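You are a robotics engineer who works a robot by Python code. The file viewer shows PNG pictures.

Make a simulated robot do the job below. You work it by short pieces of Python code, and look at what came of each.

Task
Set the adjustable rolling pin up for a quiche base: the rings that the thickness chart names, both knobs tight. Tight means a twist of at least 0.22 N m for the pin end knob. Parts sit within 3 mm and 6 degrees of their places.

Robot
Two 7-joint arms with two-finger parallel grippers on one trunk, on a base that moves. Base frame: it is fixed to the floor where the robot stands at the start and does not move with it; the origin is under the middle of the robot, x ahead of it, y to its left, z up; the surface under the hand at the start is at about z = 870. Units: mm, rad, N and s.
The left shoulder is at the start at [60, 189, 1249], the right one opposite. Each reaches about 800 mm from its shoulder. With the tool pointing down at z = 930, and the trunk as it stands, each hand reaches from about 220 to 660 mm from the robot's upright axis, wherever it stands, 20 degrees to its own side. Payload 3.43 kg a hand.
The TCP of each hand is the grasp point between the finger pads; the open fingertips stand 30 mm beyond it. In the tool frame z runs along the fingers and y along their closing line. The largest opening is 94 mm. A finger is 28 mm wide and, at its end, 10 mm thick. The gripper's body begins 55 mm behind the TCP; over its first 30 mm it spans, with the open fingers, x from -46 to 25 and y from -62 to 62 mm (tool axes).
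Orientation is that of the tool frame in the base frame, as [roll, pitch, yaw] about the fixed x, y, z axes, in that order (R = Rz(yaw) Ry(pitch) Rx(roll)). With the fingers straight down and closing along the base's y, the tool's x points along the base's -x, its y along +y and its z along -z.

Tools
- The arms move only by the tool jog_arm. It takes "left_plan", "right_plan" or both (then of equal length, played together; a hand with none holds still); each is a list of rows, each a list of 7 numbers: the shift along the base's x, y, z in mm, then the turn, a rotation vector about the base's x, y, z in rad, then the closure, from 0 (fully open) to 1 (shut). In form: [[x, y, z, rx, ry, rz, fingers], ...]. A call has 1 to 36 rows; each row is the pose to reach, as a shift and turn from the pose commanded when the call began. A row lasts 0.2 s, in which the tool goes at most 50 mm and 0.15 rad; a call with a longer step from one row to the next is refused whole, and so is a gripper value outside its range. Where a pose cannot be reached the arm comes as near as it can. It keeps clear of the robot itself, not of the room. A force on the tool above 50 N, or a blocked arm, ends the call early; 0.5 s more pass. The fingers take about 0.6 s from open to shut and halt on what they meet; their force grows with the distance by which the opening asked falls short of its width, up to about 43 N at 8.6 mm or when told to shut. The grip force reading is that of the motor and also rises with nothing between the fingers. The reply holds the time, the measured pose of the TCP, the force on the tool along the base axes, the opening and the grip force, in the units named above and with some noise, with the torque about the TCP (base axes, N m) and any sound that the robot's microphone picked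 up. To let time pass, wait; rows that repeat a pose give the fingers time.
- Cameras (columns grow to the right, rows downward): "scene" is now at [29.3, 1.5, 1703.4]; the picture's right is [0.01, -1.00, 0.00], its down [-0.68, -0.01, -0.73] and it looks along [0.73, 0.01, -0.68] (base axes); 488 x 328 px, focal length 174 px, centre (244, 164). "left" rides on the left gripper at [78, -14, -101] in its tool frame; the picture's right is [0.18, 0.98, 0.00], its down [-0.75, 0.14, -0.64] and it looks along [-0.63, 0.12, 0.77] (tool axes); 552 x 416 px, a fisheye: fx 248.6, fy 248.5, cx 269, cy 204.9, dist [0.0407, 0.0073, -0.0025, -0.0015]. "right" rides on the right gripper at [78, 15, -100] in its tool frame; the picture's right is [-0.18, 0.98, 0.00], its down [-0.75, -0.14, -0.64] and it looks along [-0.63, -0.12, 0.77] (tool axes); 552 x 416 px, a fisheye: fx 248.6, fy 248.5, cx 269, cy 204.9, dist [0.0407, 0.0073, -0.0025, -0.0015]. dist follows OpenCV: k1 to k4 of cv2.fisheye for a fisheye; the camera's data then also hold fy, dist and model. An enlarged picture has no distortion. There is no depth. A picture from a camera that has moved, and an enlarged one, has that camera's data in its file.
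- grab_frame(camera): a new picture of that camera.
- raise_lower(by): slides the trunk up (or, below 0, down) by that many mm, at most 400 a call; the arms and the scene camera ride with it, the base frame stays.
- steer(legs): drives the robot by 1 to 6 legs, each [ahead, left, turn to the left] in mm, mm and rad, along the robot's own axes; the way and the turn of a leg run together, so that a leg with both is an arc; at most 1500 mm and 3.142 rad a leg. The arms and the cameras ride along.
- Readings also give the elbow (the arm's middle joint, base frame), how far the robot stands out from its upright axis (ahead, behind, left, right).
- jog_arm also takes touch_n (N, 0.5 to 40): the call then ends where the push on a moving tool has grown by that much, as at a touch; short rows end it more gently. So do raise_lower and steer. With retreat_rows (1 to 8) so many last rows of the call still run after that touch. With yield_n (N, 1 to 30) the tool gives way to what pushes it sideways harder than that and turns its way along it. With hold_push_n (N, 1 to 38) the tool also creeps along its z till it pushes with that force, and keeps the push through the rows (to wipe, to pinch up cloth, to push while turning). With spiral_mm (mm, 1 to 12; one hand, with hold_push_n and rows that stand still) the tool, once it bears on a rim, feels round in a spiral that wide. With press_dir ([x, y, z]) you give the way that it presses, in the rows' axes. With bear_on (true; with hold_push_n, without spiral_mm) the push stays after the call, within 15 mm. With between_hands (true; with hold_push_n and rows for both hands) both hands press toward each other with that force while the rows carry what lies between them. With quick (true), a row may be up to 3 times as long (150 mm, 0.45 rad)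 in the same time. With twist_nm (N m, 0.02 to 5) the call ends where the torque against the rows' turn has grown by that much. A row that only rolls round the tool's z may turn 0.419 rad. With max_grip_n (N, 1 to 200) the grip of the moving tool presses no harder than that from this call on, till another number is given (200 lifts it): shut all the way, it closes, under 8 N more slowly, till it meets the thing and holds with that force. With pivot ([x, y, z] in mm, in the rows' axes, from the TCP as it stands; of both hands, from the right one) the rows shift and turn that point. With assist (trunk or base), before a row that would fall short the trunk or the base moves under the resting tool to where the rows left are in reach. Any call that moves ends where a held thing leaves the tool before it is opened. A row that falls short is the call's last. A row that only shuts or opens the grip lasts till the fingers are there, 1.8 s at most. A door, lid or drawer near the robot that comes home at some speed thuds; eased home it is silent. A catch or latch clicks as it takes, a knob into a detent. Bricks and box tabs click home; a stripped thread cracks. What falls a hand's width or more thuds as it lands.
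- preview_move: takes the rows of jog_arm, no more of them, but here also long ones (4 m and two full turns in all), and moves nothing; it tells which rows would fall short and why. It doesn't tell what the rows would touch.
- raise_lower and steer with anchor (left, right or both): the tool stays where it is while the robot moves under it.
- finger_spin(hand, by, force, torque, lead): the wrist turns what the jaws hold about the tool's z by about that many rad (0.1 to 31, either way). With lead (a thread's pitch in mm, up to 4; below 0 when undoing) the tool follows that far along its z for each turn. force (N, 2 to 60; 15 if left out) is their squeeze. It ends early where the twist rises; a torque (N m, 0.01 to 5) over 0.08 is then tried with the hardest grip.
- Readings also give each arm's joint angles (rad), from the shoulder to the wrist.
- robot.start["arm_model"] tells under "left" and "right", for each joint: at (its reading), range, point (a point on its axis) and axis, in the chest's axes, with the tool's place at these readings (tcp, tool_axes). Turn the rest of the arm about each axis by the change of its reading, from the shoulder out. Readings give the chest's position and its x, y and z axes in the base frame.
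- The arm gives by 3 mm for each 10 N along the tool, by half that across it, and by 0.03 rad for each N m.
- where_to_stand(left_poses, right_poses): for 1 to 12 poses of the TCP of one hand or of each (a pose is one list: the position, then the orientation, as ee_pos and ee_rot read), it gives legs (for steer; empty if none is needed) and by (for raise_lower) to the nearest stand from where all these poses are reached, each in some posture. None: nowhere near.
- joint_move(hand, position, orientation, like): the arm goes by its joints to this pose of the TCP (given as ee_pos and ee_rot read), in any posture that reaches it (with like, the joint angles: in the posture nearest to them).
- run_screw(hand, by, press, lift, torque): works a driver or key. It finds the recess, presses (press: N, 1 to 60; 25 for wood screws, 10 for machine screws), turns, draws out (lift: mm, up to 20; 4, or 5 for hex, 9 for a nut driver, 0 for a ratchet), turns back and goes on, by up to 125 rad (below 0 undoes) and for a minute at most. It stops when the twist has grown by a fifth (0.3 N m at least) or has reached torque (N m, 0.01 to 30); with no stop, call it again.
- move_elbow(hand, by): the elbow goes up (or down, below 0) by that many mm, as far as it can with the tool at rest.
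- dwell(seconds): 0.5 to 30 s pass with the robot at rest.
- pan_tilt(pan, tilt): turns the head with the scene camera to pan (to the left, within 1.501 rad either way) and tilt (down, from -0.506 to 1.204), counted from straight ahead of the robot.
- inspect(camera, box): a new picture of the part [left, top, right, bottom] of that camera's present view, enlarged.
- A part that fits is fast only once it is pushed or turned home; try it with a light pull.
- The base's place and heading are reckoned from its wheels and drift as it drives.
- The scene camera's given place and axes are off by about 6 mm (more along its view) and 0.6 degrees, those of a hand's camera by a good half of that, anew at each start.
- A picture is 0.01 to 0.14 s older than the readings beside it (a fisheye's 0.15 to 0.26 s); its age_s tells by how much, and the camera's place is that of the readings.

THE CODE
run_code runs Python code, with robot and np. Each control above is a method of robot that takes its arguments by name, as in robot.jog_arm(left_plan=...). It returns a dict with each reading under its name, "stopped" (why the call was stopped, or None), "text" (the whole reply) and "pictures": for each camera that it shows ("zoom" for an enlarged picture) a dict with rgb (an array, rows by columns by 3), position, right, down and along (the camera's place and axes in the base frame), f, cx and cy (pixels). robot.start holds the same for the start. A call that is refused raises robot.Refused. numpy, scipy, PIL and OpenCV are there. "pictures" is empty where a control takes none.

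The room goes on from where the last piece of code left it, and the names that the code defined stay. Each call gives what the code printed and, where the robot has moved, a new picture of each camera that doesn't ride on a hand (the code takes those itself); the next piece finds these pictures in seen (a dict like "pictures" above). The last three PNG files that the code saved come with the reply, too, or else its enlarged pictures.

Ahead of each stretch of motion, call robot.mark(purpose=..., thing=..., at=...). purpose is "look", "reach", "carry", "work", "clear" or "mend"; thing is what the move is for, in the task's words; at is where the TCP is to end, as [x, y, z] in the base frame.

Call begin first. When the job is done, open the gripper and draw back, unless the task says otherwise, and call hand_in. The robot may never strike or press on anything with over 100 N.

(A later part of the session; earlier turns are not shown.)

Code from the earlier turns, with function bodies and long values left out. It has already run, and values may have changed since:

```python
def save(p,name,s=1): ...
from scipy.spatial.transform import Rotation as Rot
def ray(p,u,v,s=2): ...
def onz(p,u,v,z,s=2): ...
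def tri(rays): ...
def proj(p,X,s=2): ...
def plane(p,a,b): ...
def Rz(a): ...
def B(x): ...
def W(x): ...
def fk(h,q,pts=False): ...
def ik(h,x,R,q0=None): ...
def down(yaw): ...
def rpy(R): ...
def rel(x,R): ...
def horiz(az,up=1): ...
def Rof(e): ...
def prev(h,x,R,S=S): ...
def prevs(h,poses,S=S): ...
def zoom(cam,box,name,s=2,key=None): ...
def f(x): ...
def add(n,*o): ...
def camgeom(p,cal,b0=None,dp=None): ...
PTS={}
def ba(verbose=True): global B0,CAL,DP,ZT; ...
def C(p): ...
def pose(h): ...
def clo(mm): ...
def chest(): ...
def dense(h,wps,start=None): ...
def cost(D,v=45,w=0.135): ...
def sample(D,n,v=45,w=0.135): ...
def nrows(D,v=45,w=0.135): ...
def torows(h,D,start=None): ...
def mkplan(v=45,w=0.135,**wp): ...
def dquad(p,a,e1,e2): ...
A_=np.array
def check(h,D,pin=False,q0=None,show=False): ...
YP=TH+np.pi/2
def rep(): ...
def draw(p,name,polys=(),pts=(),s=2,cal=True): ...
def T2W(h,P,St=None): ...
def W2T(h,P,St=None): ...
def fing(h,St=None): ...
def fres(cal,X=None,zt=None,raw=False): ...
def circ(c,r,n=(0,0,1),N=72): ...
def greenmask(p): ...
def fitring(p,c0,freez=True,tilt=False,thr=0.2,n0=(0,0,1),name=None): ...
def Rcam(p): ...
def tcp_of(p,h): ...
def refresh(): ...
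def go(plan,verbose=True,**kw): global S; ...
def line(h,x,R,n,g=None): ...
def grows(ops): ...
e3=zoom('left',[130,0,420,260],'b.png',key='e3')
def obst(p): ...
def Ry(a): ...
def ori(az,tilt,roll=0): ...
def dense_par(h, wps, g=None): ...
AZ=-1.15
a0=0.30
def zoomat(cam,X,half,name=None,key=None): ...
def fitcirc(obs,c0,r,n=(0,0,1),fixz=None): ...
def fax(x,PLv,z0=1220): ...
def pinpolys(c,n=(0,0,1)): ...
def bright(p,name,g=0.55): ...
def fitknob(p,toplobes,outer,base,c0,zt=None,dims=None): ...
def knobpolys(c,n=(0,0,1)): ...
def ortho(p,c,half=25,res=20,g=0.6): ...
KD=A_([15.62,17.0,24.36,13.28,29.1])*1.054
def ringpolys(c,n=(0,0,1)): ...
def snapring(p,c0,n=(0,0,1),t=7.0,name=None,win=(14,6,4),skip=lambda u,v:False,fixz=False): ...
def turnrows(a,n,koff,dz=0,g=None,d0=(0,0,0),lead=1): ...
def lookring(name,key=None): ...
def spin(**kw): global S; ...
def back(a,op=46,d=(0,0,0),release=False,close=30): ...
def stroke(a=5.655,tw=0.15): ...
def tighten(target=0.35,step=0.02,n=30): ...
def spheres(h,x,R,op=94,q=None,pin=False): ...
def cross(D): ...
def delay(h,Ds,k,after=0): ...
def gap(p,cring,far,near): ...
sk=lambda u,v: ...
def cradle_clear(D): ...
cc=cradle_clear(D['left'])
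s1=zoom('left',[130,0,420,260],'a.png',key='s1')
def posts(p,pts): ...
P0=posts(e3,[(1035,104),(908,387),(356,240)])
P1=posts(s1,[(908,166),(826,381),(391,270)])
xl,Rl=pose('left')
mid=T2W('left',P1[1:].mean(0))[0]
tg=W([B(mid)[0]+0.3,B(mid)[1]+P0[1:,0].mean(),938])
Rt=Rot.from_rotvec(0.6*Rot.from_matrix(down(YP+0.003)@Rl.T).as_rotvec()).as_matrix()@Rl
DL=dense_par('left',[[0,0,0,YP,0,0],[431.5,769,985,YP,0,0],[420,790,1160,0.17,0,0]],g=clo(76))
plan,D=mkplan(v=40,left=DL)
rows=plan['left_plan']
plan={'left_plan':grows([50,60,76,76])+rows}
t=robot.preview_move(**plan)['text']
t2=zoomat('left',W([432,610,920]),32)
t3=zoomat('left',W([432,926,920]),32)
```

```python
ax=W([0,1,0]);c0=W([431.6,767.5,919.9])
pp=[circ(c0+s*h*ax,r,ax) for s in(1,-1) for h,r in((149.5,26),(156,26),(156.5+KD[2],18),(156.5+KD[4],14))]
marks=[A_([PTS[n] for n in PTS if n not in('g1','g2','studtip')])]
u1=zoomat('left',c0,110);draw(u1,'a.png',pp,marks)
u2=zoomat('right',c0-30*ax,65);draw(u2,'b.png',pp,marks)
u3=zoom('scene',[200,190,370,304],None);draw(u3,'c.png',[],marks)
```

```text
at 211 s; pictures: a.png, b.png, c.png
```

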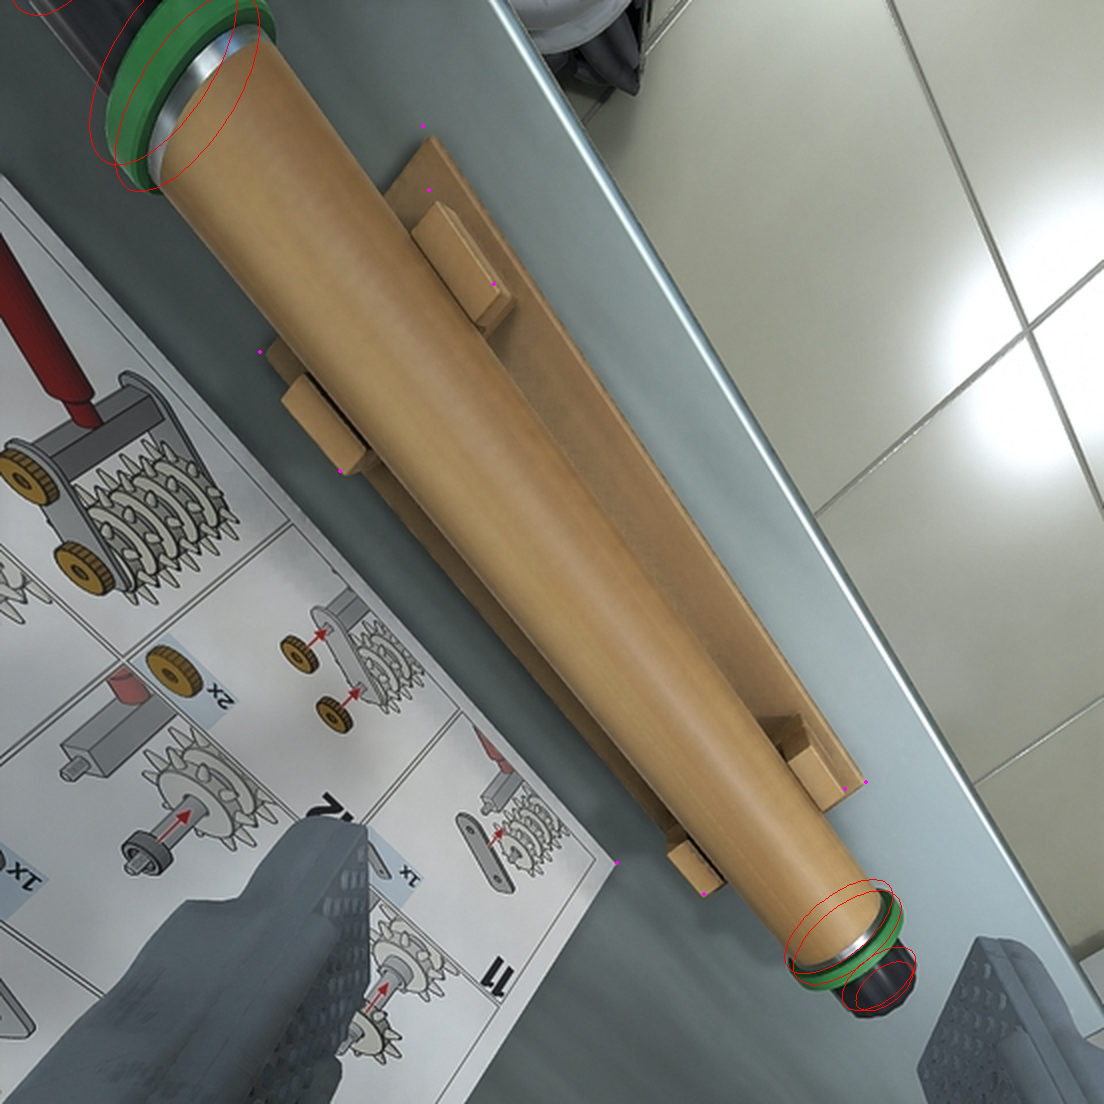

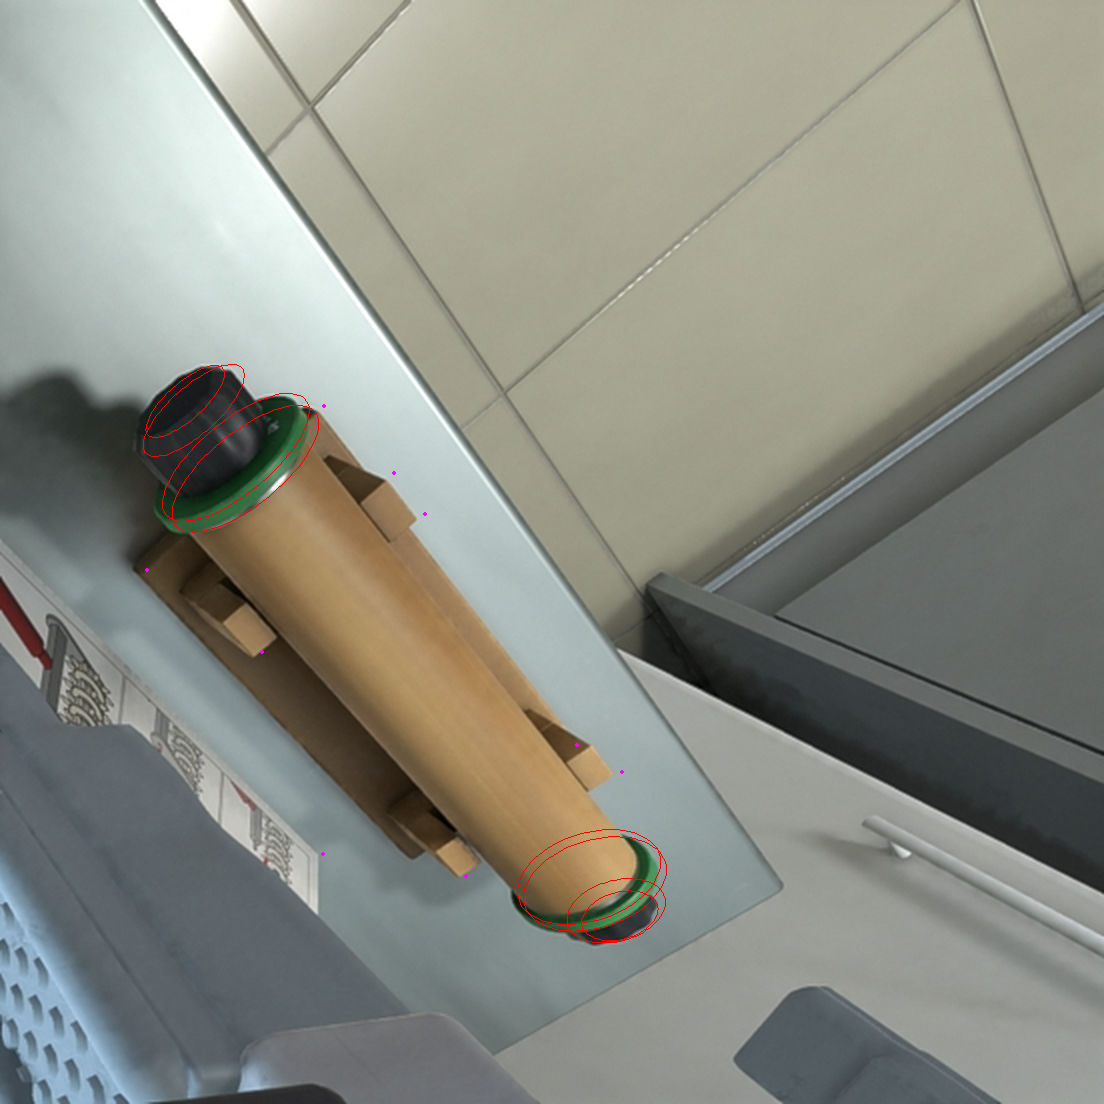

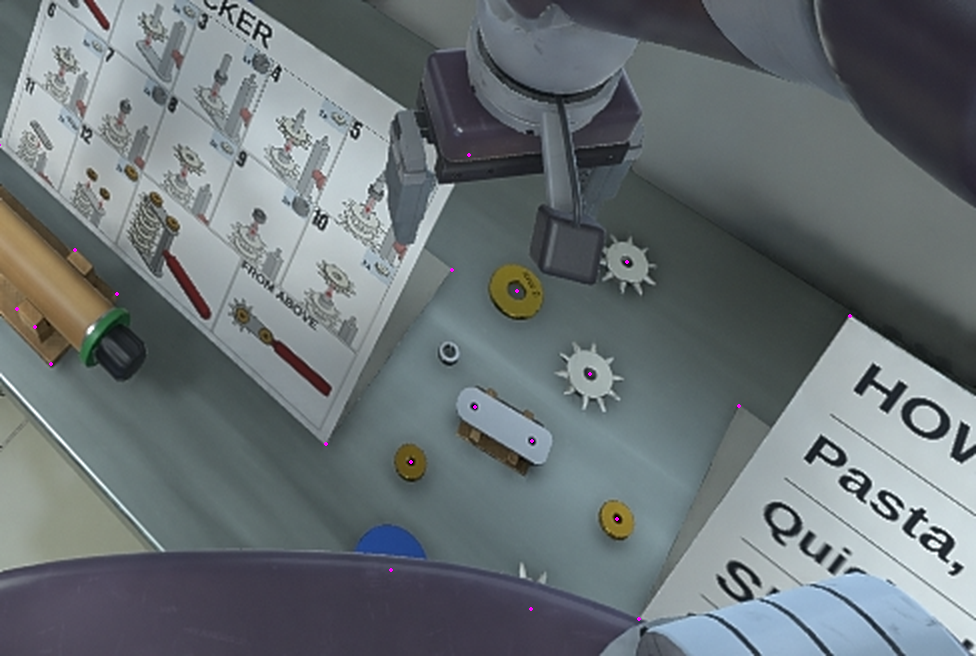

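Request:
hand_in()

```text
Handed in.
```

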